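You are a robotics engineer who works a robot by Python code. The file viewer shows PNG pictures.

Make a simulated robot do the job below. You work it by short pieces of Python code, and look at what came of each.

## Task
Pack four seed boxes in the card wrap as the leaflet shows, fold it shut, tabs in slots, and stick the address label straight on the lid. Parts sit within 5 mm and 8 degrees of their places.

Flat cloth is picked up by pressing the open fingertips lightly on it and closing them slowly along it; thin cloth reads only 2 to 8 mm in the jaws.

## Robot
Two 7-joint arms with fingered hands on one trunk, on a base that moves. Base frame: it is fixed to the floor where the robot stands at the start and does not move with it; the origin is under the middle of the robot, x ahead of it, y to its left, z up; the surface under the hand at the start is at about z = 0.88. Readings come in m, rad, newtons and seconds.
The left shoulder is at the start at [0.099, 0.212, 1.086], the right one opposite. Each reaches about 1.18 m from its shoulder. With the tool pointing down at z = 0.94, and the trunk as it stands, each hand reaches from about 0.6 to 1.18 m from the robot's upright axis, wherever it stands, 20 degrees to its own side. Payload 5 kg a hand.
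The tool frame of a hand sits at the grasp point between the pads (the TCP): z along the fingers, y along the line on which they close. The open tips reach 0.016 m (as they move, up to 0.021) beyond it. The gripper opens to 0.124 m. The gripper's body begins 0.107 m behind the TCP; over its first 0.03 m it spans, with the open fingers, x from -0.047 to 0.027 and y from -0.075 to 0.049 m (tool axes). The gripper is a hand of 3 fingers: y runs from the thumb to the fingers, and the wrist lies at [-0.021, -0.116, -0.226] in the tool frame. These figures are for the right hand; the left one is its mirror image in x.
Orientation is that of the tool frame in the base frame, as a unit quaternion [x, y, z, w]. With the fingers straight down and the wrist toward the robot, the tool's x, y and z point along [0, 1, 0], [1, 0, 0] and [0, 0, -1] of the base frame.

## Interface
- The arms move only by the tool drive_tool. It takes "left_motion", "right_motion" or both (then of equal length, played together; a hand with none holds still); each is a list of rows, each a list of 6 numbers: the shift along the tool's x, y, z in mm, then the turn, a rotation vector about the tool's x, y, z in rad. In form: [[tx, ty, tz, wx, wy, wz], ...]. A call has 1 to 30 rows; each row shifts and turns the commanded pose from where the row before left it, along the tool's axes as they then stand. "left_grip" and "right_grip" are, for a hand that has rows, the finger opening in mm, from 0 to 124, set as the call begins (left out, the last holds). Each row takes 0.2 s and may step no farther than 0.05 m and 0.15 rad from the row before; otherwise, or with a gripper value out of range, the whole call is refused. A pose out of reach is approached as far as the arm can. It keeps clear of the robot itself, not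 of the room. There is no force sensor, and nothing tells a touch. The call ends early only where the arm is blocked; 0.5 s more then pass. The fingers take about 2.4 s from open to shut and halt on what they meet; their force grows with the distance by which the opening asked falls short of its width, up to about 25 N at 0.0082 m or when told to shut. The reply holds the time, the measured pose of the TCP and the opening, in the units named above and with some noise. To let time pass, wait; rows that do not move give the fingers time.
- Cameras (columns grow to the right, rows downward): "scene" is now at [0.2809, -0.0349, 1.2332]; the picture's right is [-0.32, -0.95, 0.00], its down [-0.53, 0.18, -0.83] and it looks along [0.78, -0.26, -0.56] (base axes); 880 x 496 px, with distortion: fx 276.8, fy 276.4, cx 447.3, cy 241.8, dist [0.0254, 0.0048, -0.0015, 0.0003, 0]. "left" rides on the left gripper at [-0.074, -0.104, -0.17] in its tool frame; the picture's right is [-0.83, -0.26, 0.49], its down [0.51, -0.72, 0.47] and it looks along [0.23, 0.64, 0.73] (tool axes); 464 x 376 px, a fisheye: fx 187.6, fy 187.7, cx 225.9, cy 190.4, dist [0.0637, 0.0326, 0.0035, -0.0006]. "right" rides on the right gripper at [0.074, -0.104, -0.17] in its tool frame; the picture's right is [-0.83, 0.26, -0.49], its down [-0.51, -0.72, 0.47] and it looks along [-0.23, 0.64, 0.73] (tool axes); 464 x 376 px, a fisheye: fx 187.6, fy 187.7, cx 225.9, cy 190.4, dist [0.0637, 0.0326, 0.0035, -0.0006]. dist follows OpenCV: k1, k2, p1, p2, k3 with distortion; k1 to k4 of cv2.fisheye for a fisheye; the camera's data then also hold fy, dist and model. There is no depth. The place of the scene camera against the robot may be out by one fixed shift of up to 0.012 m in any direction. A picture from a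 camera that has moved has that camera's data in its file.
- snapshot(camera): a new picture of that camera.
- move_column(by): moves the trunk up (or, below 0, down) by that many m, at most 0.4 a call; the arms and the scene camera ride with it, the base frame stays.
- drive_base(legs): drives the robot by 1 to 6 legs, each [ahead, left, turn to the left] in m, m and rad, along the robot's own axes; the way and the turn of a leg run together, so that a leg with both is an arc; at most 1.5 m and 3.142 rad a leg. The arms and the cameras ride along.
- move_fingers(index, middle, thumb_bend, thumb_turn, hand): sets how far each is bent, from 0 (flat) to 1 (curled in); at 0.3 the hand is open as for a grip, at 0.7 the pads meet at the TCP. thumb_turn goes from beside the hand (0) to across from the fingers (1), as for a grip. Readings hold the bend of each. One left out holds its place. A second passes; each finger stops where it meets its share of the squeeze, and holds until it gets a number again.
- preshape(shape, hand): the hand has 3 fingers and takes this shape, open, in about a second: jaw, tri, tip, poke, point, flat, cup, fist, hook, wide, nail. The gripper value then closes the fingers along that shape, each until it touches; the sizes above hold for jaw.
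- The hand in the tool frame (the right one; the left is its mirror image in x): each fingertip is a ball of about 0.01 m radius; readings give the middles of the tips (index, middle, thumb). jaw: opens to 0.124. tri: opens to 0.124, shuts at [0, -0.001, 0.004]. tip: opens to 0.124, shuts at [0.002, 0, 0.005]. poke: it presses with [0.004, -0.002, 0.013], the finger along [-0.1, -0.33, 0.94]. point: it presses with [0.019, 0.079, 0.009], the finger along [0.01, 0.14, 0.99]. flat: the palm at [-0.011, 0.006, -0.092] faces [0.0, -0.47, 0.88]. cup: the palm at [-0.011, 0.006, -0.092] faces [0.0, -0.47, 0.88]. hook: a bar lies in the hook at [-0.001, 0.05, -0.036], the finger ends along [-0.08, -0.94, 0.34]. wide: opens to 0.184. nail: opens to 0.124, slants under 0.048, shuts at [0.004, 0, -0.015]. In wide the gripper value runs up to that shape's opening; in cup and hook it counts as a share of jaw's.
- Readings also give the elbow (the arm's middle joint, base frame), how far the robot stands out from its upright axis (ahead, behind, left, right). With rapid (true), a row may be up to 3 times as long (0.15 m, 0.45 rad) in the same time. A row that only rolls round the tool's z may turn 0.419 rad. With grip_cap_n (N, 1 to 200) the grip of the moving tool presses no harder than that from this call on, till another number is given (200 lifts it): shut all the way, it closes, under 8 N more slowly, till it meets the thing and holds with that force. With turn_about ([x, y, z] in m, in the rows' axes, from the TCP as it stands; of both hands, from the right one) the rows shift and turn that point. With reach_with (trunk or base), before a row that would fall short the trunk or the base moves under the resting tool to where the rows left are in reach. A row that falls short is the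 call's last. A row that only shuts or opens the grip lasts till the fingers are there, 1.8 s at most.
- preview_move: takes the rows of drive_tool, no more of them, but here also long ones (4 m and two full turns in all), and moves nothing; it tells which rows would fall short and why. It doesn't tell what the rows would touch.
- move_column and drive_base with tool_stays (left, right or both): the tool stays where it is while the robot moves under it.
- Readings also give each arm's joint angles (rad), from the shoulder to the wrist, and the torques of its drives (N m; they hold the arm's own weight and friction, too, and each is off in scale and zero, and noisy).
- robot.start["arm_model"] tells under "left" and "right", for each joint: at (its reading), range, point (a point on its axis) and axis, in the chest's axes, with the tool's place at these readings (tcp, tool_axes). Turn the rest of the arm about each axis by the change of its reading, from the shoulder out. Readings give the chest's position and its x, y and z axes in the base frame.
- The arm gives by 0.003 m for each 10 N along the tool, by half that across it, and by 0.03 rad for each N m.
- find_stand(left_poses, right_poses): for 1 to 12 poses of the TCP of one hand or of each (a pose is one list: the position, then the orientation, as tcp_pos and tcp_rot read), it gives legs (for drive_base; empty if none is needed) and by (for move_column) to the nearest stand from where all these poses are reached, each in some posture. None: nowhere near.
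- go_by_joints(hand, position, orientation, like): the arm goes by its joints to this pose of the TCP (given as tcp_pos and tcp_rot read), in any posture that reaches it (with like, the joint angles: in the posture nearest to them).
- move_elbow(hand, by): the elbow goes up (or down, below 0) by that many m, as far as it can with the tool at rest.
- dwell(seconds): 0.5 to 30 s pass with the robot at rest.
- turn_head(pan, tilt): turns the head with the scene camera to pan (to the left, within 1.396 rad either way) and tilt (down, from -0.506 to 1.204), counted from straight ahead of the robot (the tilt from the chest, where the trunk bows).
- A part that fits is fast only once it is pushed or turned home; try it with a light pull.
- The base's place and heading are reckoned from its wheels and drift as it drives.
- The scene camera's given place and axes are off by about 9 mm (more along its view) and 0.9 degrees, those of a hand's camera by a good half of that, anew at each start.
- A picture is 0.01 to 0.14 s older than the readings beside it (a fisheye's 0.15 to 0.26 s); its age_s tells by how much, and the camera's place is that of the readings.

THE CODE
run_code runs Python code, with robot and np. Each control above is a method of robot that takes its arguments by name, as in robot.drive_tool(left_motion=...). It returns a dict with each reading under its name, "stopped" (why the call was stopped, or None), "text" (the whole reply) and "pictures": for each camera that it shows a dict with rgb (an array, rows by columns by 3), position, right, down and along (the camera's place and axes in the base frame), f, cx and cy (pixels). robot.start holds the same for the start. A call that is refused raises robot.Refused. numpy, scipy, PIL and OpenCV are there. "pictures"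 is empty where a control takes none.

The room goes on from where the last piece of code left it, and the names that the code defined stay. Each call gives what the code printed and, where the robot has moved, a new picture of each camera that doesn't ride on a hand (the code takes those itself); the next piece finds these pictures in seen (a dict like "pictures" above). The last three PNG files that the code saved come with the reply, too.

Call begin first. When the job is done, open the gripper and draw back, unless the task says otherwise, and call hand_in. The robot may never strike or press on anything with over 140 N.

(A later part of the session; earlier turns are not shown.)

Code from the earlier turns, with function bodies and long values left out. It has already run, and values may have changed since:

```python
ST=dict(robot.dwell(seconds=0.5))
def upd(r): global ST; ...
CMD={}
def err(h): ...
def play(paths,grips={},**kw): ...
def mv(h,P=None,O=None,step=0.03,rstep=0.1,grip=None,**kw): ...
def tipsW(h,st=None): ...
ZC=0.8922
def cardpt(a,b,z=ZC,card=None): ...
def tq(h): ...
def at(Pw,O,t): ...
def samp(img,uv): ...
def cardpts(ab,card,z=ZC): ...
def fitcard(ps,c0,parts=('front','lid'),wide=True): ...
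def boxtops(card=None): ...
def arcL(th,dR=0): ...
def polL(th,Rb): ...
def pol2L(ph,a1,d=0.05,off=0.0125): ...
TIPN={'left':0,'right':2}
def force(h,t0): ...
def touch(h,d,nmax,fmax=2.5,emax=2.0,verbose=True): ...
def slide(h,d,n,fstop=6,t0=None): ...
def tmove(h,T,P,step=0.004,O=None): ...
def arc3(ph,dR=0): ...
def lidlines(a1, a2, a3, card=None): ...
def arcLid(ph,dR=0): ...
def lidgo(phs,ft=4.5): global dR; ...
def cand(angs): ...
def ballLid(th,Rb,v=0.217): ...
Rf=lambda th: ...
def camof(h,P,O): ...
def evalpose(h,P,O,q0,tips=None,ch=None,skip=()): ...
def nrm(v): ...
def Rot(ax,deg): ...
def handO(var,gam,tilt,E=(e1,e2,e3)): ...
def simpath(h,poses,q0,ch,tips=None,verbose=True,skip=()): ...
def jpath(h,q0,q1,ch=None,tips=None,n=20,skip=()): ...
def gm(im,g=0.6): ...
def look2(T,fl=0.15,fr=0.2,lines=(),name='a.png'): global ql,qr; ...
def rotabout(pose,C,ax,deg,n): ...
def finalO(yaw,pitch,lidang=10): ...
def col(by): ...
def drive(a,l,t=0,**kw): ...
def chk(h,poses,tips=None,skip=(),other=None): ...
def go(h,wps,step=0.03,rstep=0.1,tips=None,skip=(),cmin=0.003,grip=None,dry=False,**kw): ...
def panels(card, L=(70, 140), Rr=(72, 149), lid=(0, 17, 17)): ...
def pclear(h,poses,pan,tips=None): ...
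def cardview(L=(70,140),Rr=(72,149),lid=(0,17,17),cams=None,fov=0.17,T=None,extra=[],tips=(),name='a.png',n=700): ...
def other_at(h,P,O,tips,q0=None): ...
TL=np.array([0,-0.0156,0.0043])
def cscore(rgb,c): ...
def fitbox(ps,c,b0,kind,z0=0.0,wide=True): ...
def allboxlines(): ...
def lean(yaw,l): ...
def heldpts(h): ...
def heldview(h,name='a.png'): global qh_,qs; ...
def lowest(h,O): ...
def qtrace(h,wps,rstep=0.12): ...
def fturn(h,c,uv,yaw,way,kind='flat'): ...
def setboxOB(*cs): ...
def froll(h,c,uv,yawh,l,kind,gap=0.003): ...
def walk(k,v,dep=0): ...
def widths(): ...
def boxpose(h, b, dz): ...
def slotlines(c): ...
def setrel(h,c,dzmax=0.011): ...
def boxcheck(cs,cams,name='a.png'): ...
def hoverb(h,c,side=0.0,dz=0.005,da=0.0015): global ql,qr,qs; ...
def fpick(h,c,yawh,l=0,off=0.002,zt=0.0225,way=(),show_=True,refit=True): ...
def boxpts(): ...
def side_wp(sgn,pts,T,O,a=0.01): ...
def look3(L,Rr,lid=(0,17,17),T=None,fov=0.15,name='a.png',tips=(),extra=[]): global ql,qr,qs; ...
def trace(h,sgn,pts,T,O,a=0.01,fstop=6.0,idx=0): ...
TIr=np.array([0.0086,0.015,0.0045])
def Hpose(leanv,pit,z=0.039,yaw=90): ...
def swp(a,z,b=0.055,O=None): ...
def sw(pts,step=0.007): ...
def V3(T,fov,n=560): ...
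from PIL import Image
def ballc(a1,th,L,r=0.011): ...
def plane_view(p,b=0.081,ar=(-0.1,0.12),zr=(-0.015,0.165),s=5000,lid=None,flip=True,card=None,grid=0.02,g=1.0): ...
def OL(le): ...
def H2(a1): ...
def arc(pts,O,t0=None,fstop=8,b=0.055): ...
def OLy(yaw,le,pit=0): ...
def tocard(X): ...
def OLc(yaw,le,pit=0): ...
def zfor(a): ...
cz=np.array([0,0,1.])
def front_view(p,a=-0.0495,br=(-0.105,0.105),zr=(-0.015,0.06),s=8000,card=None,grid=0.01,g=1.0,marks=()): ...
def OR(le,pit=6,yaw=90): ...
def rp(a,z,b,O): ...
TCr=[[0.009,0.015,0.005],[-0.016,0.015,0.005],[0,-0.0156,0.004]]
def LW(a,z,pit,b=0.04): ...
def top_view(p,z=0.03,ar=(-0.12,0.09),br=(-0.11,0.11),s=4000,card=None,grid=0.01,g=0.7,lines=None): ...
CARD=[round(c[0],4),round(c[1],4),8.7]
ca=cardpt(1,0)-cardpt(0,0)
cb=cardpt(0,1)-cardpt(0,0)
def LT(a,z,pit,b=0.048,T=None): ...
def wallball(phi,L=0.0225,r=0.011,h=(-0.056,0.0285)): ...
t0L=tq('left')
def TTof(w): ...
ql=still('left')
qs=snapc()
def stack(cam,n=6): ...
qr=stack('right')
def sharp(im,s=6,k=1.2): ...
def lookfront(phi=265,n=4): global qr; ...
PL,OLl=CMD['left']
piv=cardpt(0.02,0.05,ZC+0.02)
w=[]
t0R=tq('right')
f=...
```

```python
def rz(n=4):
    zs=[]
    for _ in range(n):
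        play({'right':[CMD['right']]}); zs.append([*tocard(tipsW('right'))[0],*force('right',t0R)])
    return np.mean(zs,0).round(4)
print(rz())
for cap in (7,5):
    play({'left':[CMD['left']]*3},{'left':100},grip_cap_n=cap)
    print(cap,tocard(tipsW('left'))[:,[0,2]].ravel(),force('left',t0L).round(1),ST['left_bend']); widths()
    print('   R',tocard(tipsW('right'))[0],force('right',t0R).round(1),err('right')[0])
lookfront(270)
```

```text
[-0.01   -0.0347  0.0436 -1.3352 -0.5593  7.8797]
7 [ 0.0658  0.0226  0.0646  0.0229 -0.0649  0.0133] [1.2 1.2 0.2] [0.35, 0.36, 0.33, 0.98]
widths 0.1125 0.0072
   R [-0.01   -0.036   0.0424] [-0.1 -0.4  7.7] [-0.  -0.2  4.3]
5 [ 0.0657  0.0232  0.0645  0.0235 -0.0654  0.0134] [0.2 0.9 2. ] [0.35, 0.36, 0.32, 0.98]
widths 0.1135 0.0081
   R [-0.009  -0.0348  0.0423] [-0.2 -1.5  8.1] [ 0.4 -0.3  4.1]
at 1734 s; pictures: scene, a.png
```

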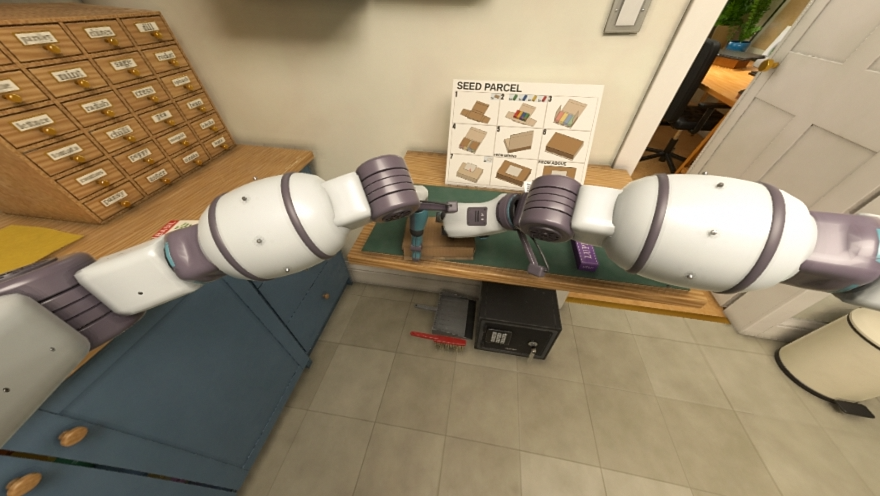

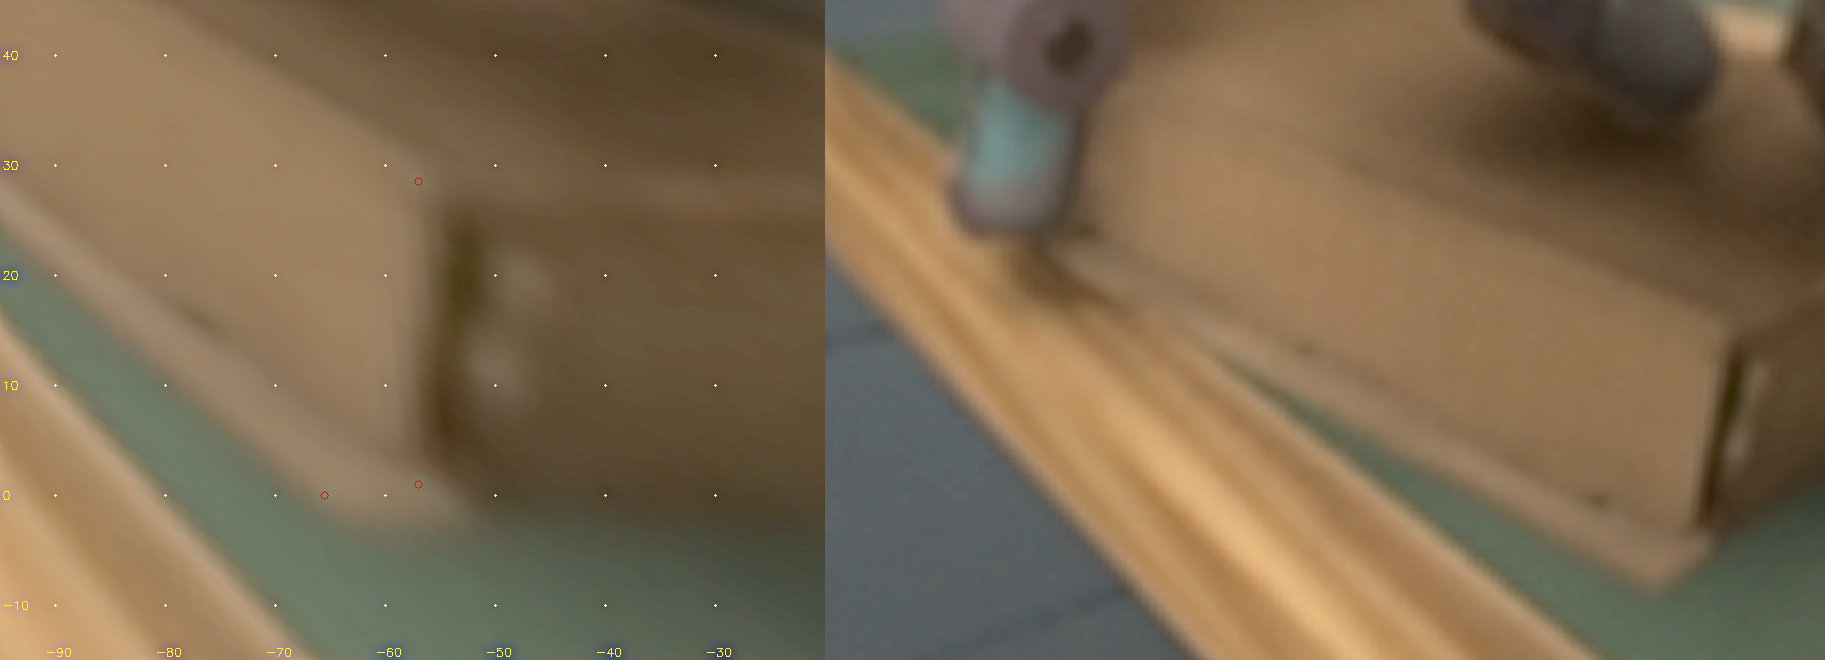

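```python
play({'left':[CMD['left']]*3},{'left':122},grip_cap_n=5)
play({'left':[CMD['left']]*3},{'left':138},grip_cap_n=200)
print(tocard(tipsW('left'))[:,[0,2]].ravel(),force('left',t0L).round(1),ST['left_bend']); widths()
print(rz())
lookfront(270)
```

```text
[ 0.0792  0.0298  0.0813  0.0295 -0.0768  0.015 ] [-0.3  0.3  1.2] [0.26, 0.27, 0.18, 0.97]
widths 0.1341 0.008
[-0.0109 -0.0355  0.0419  1.0483 -0.3631  7.413 ]
at 1739 s; pictures: scene, a.png
```

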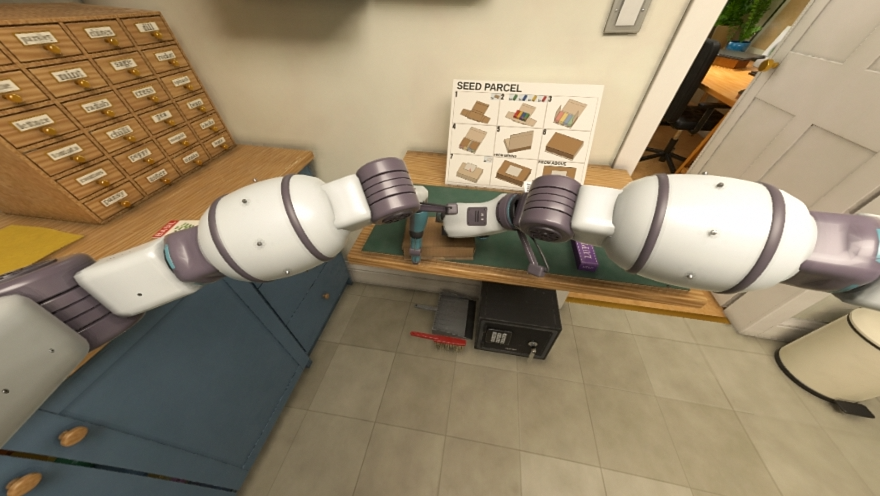

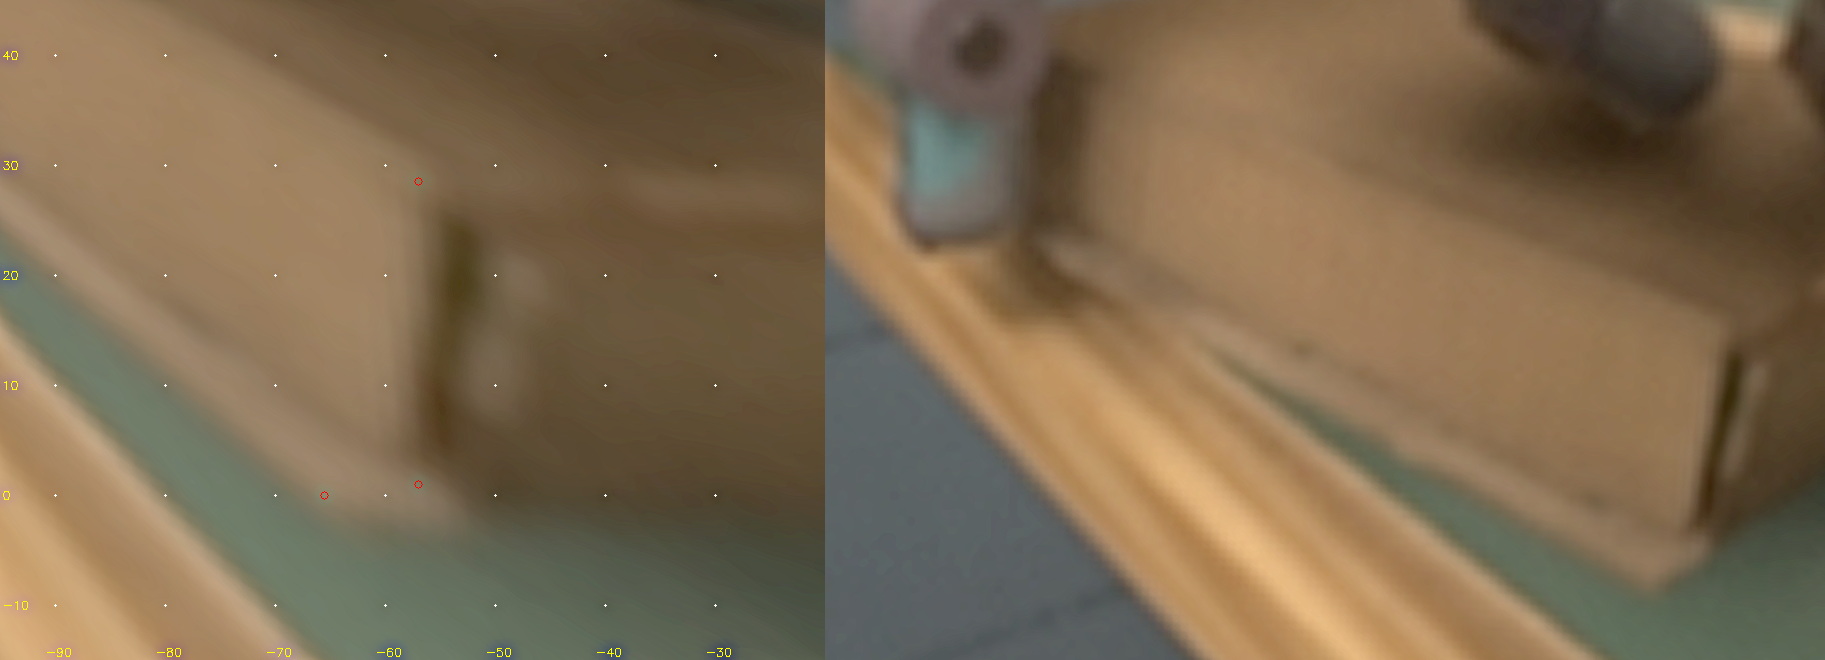

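```python
for k in range(3):
    mv('right',CMD['right'][0]+[0,0,-0.0012]); print(rz(2),err('right')[0])
upd(robot.dwell(seconds=3))
for k in range(8):
    mv('right',CMD['right'][0]+[0,0,0.0015]); print(rz(1),err('right')[0])
lookfront(270)
```

```text
[-0.0107 -0.0359  0.0425  2.1767 -0.1505  9.9243] [ 0.1 -0.1  5.2]
[-1.00000e-02 -3.53000e-02  4.19000e-02  5.66100e-01  8.99000e-02
  1.13246e+01] [ 0.2 -0.4  6.4]
[-1.14000e-02 -3.53000e-02  4.46000e-02  5.49500e-01 -7.16700e-01
  1.34222e+01] [-0.3  0.1  8.4]
[-0.0129 -0.0359  0.0435  0.0257 -1.7753 10.5889] [-1.8 -1.3  6.8]
[-0.0124 -0.0356  0.0436 -0.7233 -1.5172  8.6039] [-1.4 -0.8  5.4]
[-0.0118 -0.0354  0.0427  1.9177 -0.2861  5.2632] [-0.6 -0.6  4.1]
[-0.0122 -0.0355  0.042  -1.5378 -1.2139  1.1316] [-0.8 -0.7  1.9]
[-0.0112 -0.0366  0.0447  0.051  -0.3195 -1.2654] [-0.7 -1.1  2.4]
[-0.0113 -0.0363  0.0446 -0.9765 -0.7241 -0.6085] [-0.7 -0.4  1.1]
[-0.0119 -0.0363  0.0451 -0.6599 -0.6705 -0.7928] [-1.3 -0.5  0.1]
[-0.0114 -0.0372  0.0489 -1.2289 -1.5498 -0.4322] [-0.7 -1.3  2.4]
at 1752 s; pictures: scene, a.png
```

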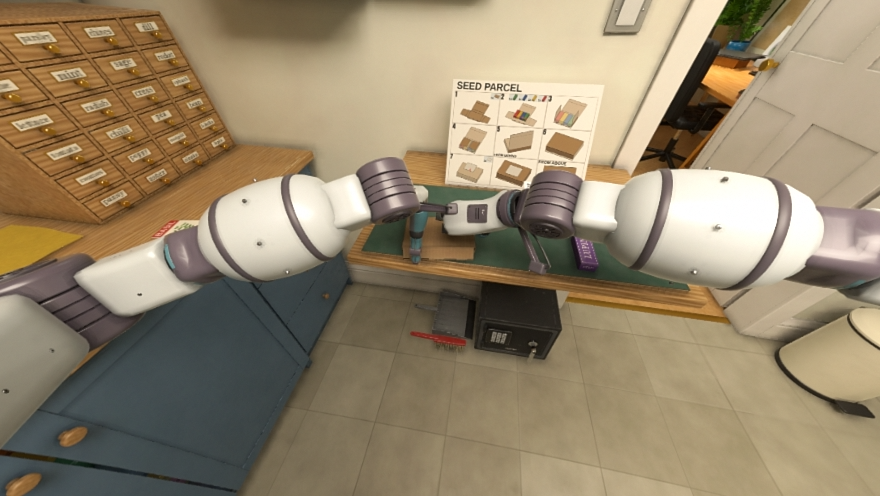

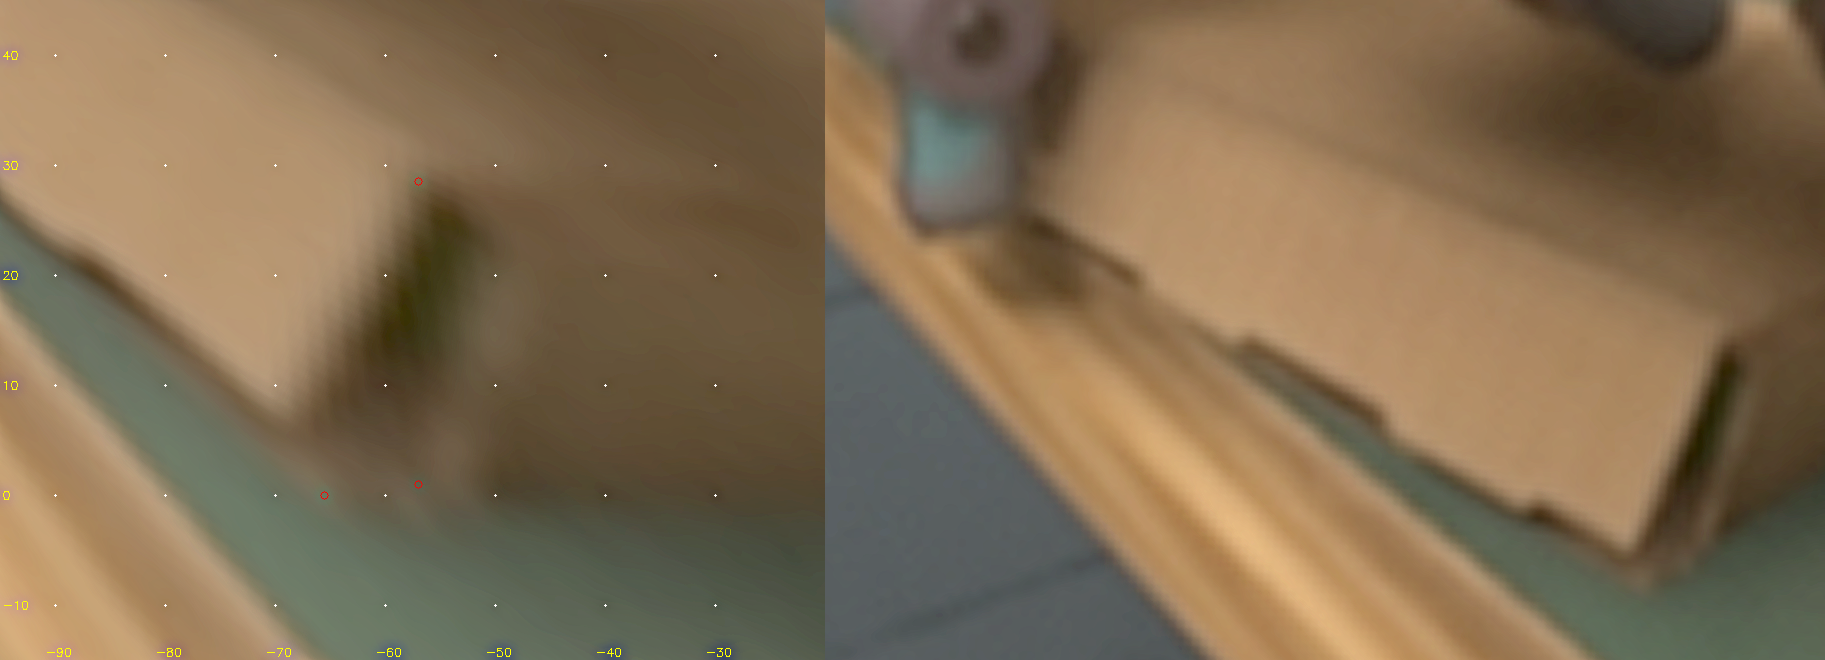

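```python
print(tocard(CMD['right'][0]+CMD['right'][1]@np.array(TIr)))
mv('right',CMD['right'][0]+[0,0,-0.002])
PL,OLl=CMD['left']
play({'left':[(PL+[0,0,0.0015],OLl)]*3},{'left':122},grip_cap_n=8); print(tocard(tipsW('left'))[:,[0,2]].ravel())
play({'left':[CMD['left']]*6},{'left':100},grip_cap_n=8)
print(tocard(tipsW('left'))[:,[0,2]].ravel(),force('left',t0L).round(1),ST['left_bend']); widths()
lookfront(270)
```

```text
[-0.0113 -0.0351  0.0464]
[ 0.0708  0.0261  0.0779  0.0278 -0.0666  0.0135]
[ 0.0663  0.0249  0.0687  0.0253 -0.0653  0.0124] [-0.5  0.4  1.8] [0.36, 0.35, 0.32, 0.98]
widths 0.111 0.0082
at 1755 s; pictures: scene, a.png
```

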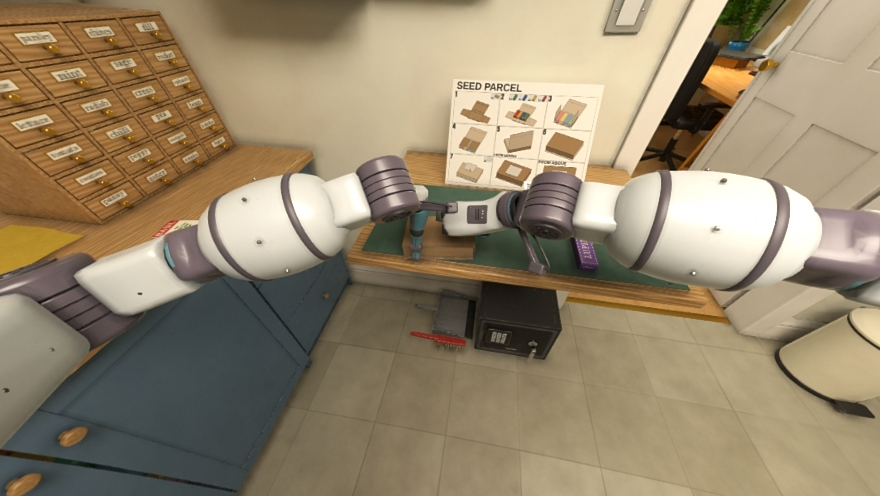

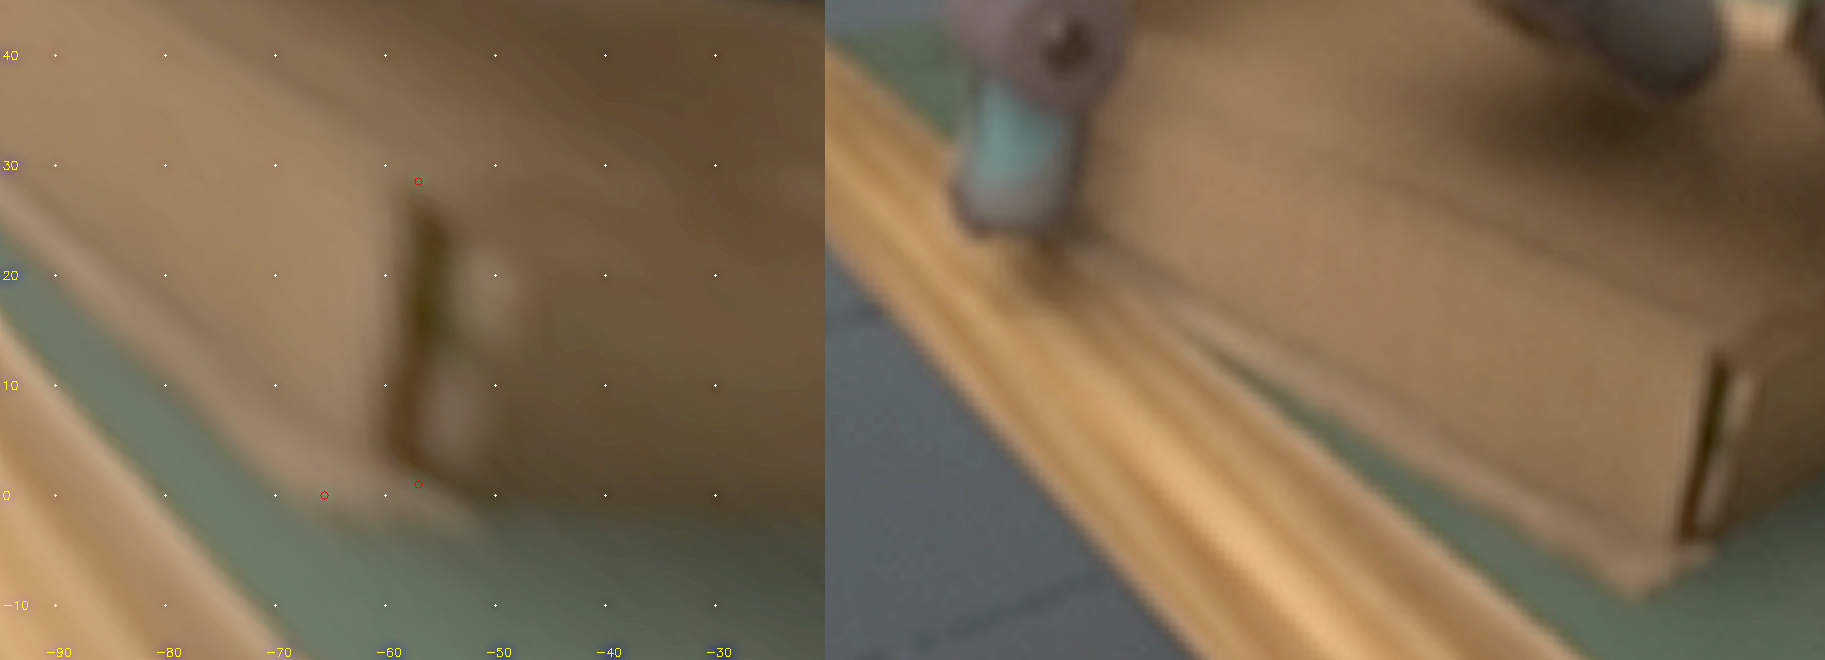

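```python
PR,ORr=CMD['right']
go('right',[(PR+[0,0,0.025],ORr),(PR+0.03*cz-0.06*cb-0.04*ca,ORr)],tips=TCr,step=0.012,skip=('table',))
PL,OLl=CMD['left']; c=cardpt(0,0); Cn=[0.528,0.151,0.0]; d=np.array([Cn[0]-CARD[0],Cn[1]-CARD[1],0])
w=[]
for s in np.linspace(0,1,9)[1:]:
    Rz=Rot([0,0,1],(Cn[2]-CARD[2])*s); w.append((c+Rz@(PL-c)+s*d+[0,0,0.0008],Rz@OLl))
go('left',w,tips=ST['left_fingertips'],step=0.005,skip=('table',))
CARD=Cn; ca=cardpt(1,0)-cardpt(0,0); cb=cardpt(0,1)-cardpt(0,0)
print(tocard(tipsW('left')),ST['left_bend']); widths()
look3((85,180),(85,180),lid=(90,180,268),T=cardpt(-0.02,0.0,ZC+0.015),fov=0.13,name='b.png')
Image.fromarray(np.hstack([top_view(ql),top_view(qs)])).save('a.png')
```

```text
right OK ik 0.0002 marg 0.40 {'other': 0.018} [ 1.96  0.9  -1.67  2.11  0.98 -0.48 -0.44]
left OK ik 0.0001 marg 0.45 {'other': 0.033} [ 1.49  0.79 -1.09  1.98  0.57 -1.38  1.06]
[[ 0.0638  0.0414  0.0263]
 [ 0.0659  0.0674  0.027 ]
 [-0.0647  0.0518  0.0134]] [0.37, 0.35, 0.34, 0.98]
widths 0.108 0.0082
at 1760 s; pictures: scene, b.png, a.png
```

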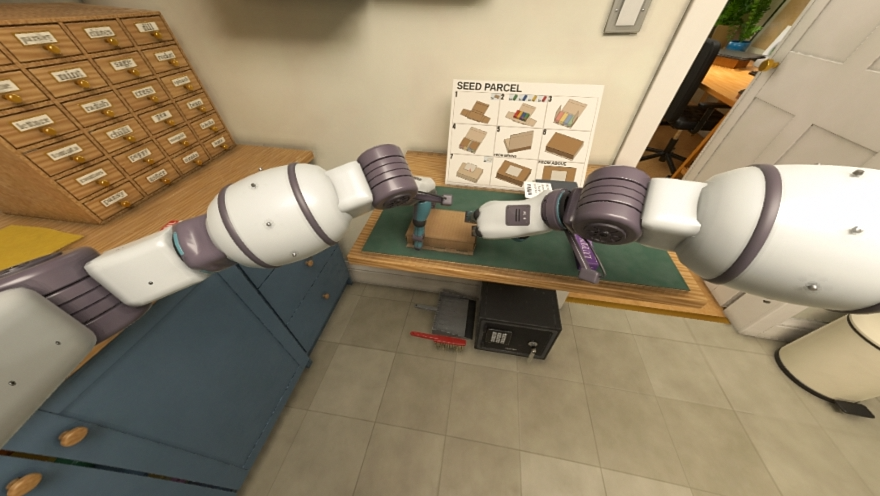

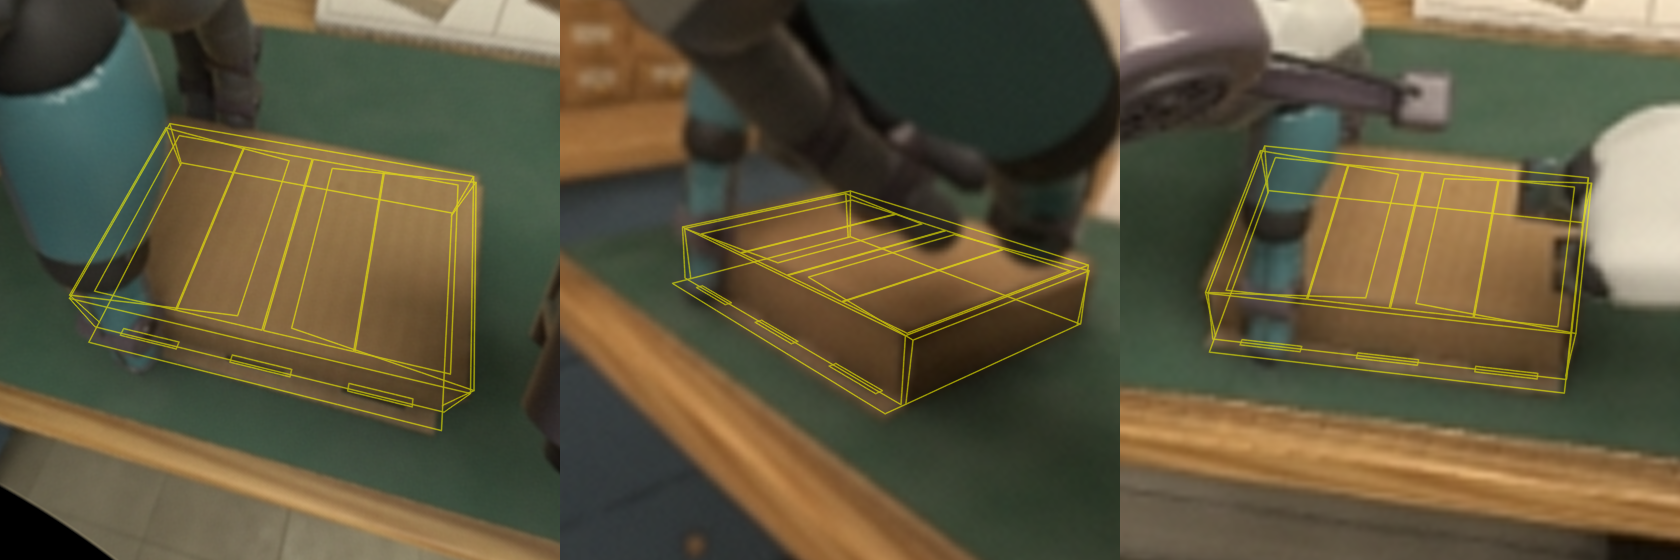

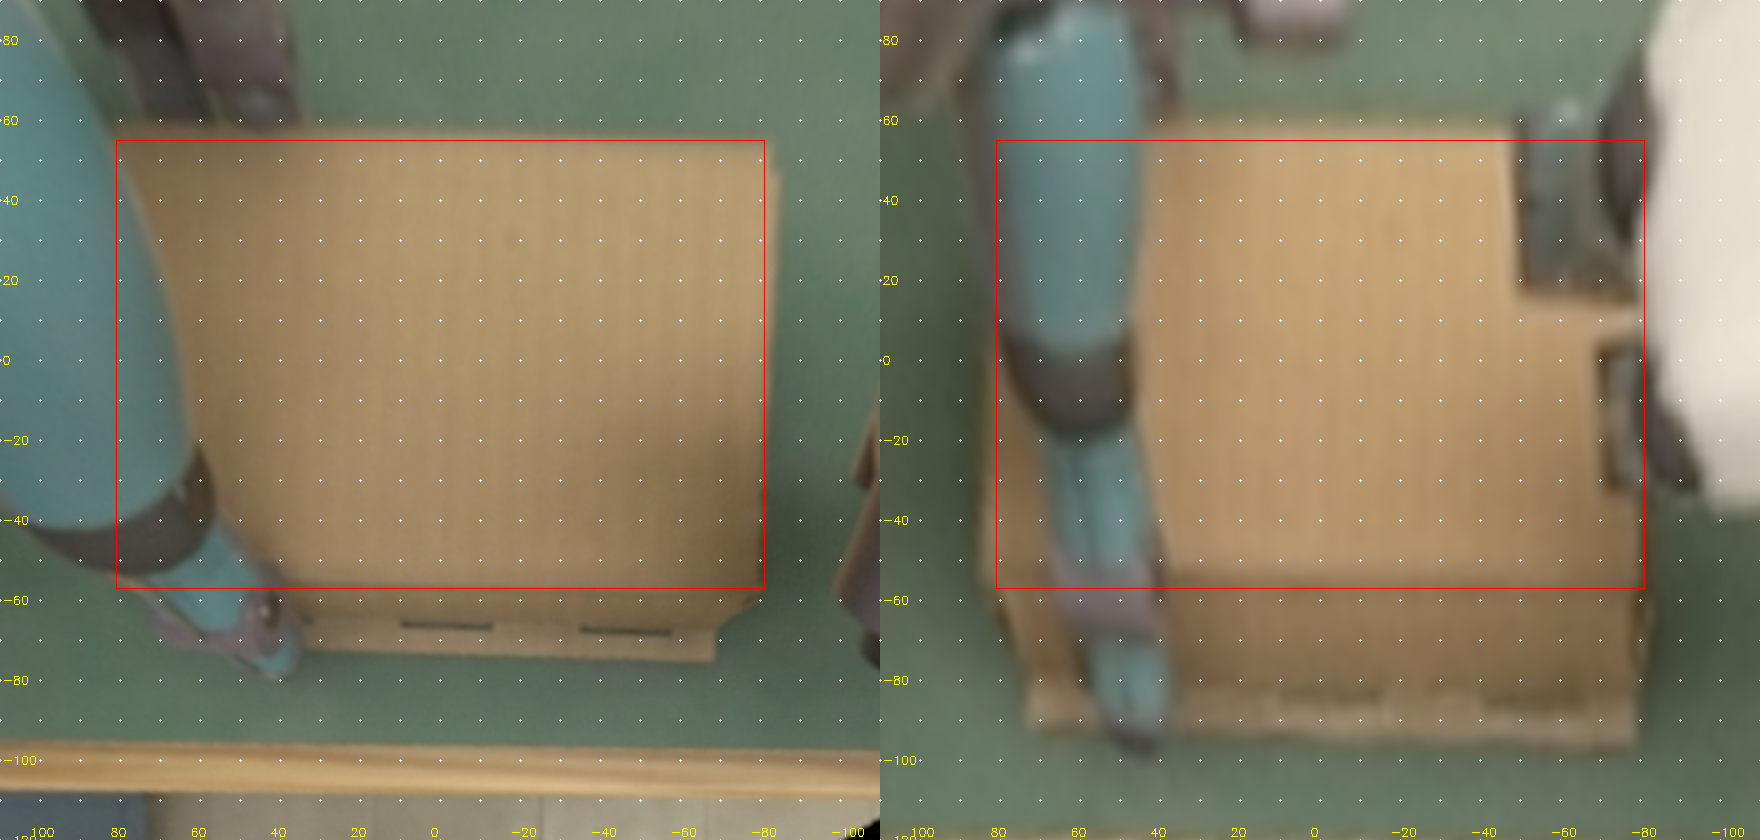

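```python
def slotview(n=4,name='a.png',right=True):
    global ql,qr
    ql=stack('left',n)
    im=top_view(ql,z=0.0,ar=(-0.078,-0.03),br=(-0.095,0.05),s=12000,grid=0.005,lines=[],g=0.8)
    ims=[sharp(im,8,1.0)]
    if right:
        qr=stack('right',n); ims.append(sharp(top_view(qr,z=0.0,ar=(-0.078,-0.03),br=(-0.095,0.05),s=12000,grid=0.005,lines=[],g=0.7),8,1.0))
    Image.fromarray(np.vstack(ims)).save(name); print('cams',tocard(ql['position']),tocard(qr['position']))
slotview()
```

```text
cams [-0.1101 -0.0225  0.1769] [-0.2241 -0.249   0.1434]
at 1760 s; pictures: a.png
```

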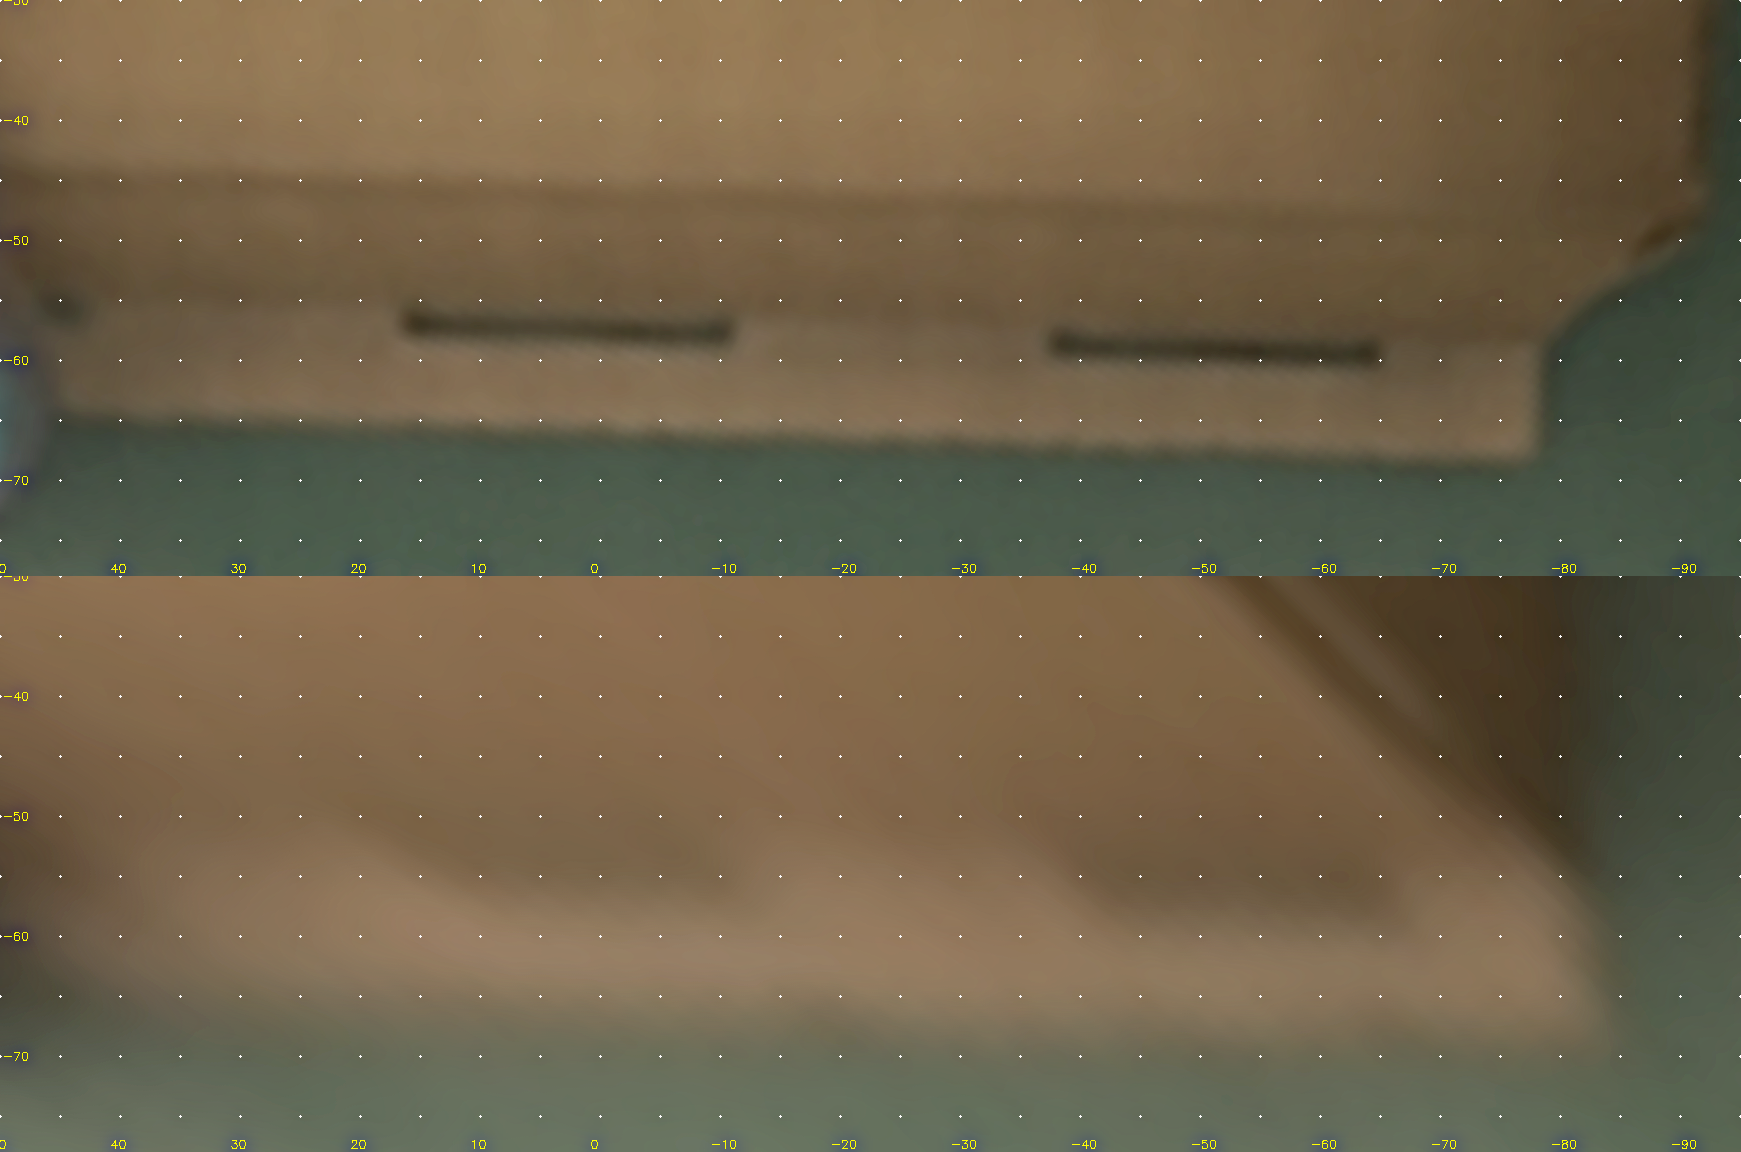

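```python
CARD=[0.5275,0.153,-1.5]; ca=cardpt(1,0)-cardpt(0,0); cb=cardpt(0,1)-cardpt(0,0)
print(TL)
def rt(a,z,b,O): return at(cardpt(a,b,ZC+z),O,np.array(TL))
for le,pit in ((10,22),(5,25),(0,28)):
    print(le,pit,end=' '); go('right',[rt(-0.05,0.085,-0.12,OR(25,15)),rt(-0.036,0.07,-0.065,OR(le,pit)),rt(-0.036,0.04,-0.058,OR(le,pit))],tips=TCr,skip=('table',),dry=True)
OP=OR(8,24)
go('right',[rt(-0.05,0.085,-0.12,OR(25,15)),rt(-0.036,0.07,-0.065,OP),rt(-0.036,0.053,-0.058,OP)],tips=TCr,step=0.015,skip=('table',))
TIPN['right']=2; t0R=tq('right')
print(touch('right',[0,0,-0.001],12,fmax=2.5,emax=1.5))
print(tocard(tipsW('right'))); widths()
slotview()
```

```text
[ 0.     -0.0156  0.0043]
10 22 right OK ik 0.0002 marg 0.44 {'other': 0.027} [ 1.88  0.71 -1.59  1.72  2.12 -0.58 -1.04]
5 25 right OK ik 0.0002 marg 0.44 {'other': 0.031} [ 1.84  0.7  -1.54  1.67  2.23 -0.64 -1.1 ]
0 28 right OK ik 0.0002 marg 0.44 {'other': 0.035} [ 1.79  0.69 -1.49  1.62  2.33 -0.69 -1.13]
right OK ik 0.0001 marg 0.44 {'other': 0.028} [ 1.87  0.71 -1.55  1.71  2.18 -0.61 -1.07]
[0.4905 0.0929 0.9468] e [ 0.5 -1.2 -0.1] F [-0.8 -1.9  1.3] [0.66, 0.67, 0.68, 1.0]
[0.4902 0.0941 0.9442] e [ 0.2  0.1 -1.7] F [-0.7 -1.5  1.1] [0.66, 0.67, 0.68, 1.0]
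[0.4902 0.0938 0.9438] e [ 0.3 -0.2 -1.1] F [-0.6 -1.8  1.4] [0.66, 0.67, 0.68, 1.0]
[0.49   0.0943 0.9431] e [ 0.   0.3 -0.8] F [-0.7 -1.6  1.2] [0.66, 0.67, 0.68, 1.0]
[0.49   0.0944 0.9432] e [0.  0.4 0.3] F [-0.5 -1.   1.2] [0.66, 0.67, 0.68, 1.0]
[0.4906 0.0937 0.9409] e [ 0.6 -0.3 -1. ] F [-0.7 -1.3  1.1] [0.66, 0.67, 0.68, 1.0]
[0.4895 0.0928 0.9401] e [-0.5 -1.2 -0.8] F [-0.1 -1.2  1.1] [0.66, 0.67, 0.68, 1.0]
[0.491  0.0946 0.9391] e [ 1.   0.6 -0.8] F [-0.1 -1.2  1.8] [0.66, 0.67, 0.68, 1.0]
[0.4882 0.0953 0.9394] e [-1.1  1.1  0. ] F [-0.2 -1.5  2. ] [0.66, 0.67, 0.66, 1.0]
[0.4885 0.0956 0.9382] e [-1.1  1.   0.6] F [-0.5 -1.5  3. ] [0.66, 0.67, 0.67, 1.0]
True
[[-0.0467 -0.0308  0.0556]
 [-0.0239 -0.0301  0.0591]
 [-0.0375 -0.0584  0.046 ]]
widths 0.1092 0.0085
cams [-0.1089 -0.0271  0.1776] [-0.1318 -0.2196  0.1585]
at 1768 s; pictures: scene, a.png
```

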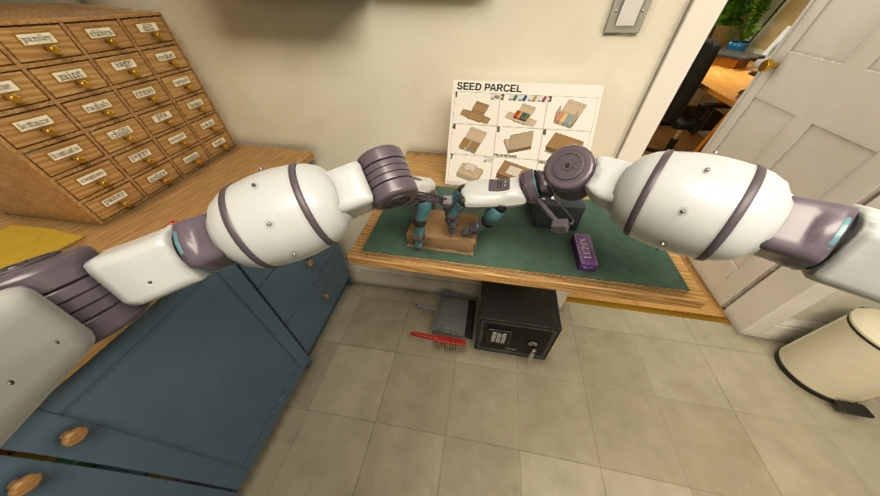

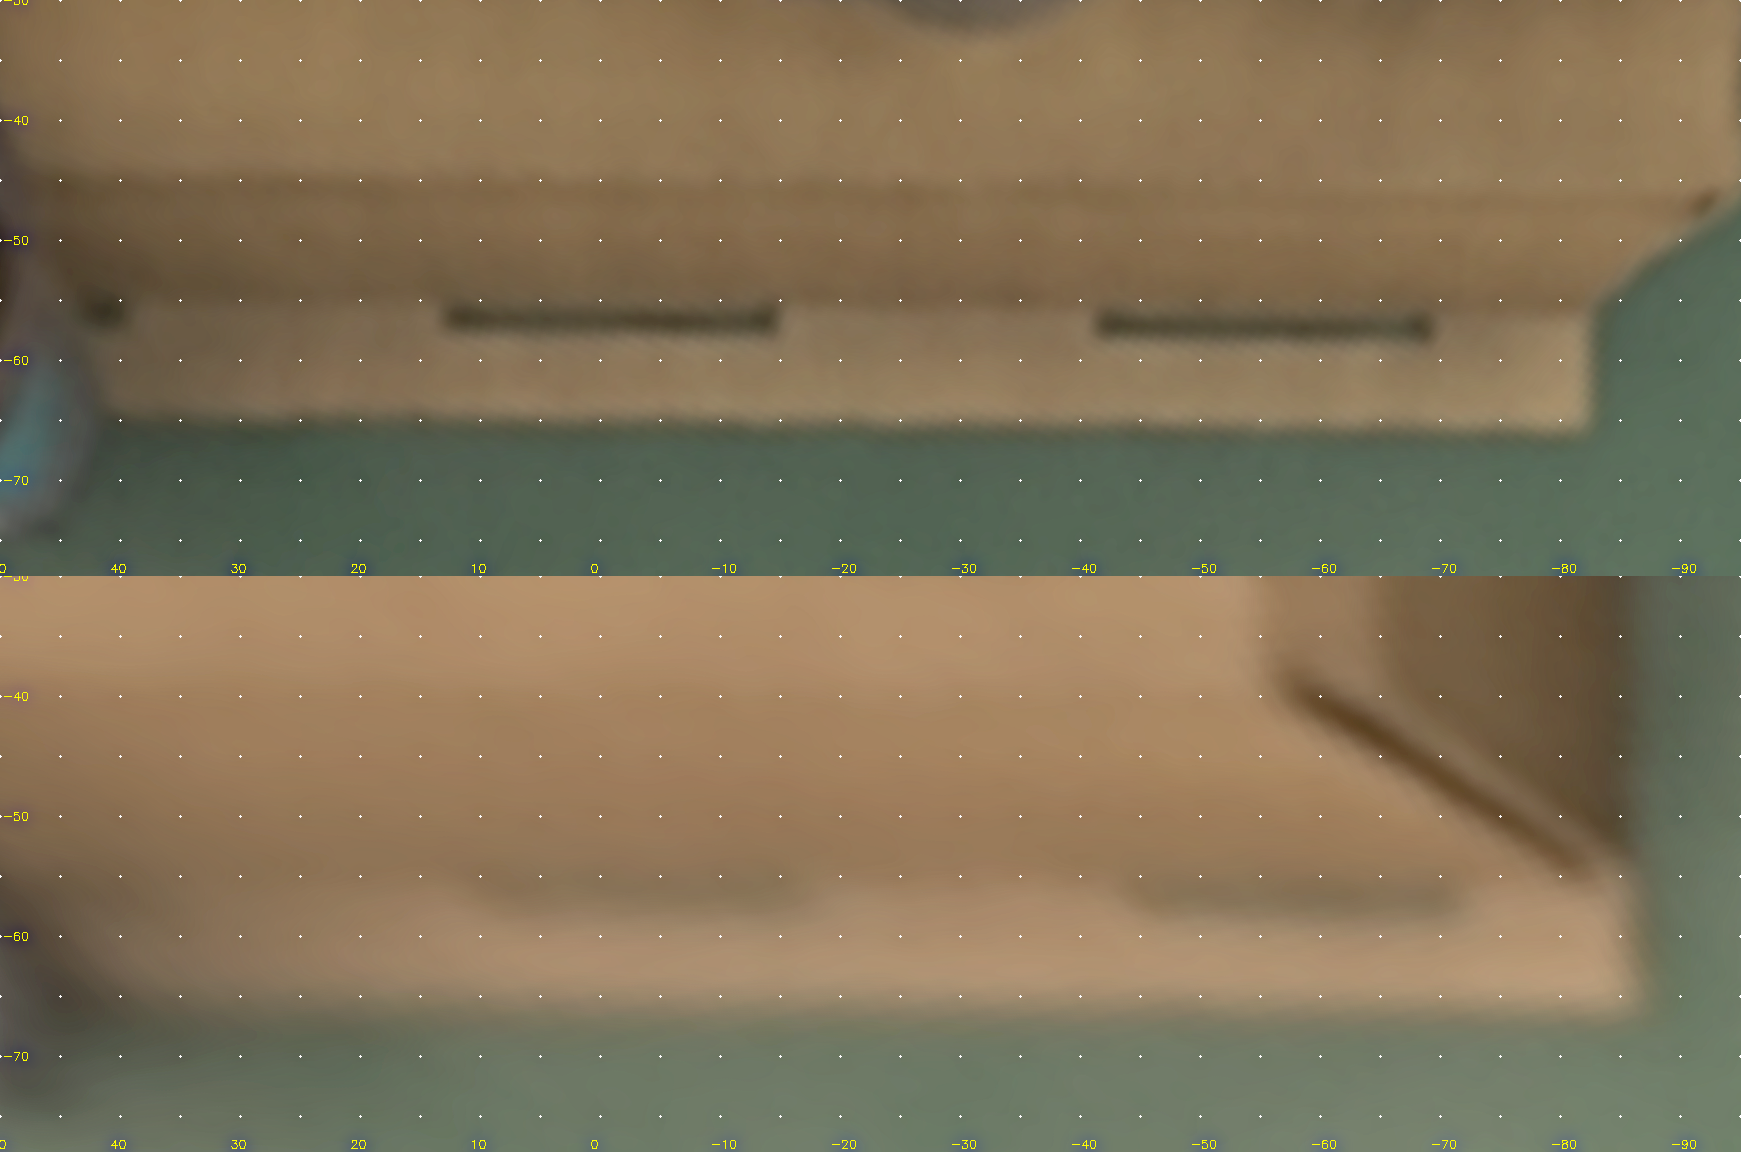

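```python
def slotcrop(n=3):
    p=stack('left',n); return sharp(top_view(p,z=0.0,ar=(-0.070,-0.040),br=(-0.09,0.025),s=12000,grid=0.01,lines=[],g=0.8),8,1.0)
def rzt(n=3):
    zs=[]
    for _ in range(n):
        play({'right':[CMD['right']]}); zs.append([tocard(tipsW('right'))[2][2],*force('right',t0R)])
    m=np.mean(zs,0); return 'z %.4f F %s'%(m[0],m[1:].round(1))
mv('right',CMD['right'][0]+[0,0,-0.0012]); print(rzt())
ims=[slotcrop()]
for cap in (6,4.5,3.3):
    play({'left':[CMD['left']]*4},{'left':100},grip_cap_n=cap)
    print(cap,tocard(tipsW('left'))[:,[0,2]].ravel(),ST['left_bend'],rzt()); widths()
    ims.append(slotcrop())
Image.fromarray(np.vstack(ims)).save('a.png')
```

```text
z 0.0448 F [-0.  -0.   3.2]
6 [ 0.0635  0.0261  0.0656  0.0263 -0.0668  0.0123] [0.37, 0.35, 0.32, 0.98] z 0.0449 F [0.3 0.7 3.6]
widths 0.1123 0.0102
4.5 [ 0.0641  0.026   0.0656  0.0266 -0.0679  0.0133] [0.37, 0.35, 0.17, 0.99] z 0.0441 F [0.2 1.3 3.3]
widths 0.1105 0.0102
3.3 [ 0.0643  0.0258  0.0673  0.0258 -0.0654  0.0136] [0.37, 0.34, 0.34, 0.98] z 0.0441 F [0.1 1.2 3.4]
widths 0.1104 0.0102
at 1776 s; pictures: scene, a.png
```

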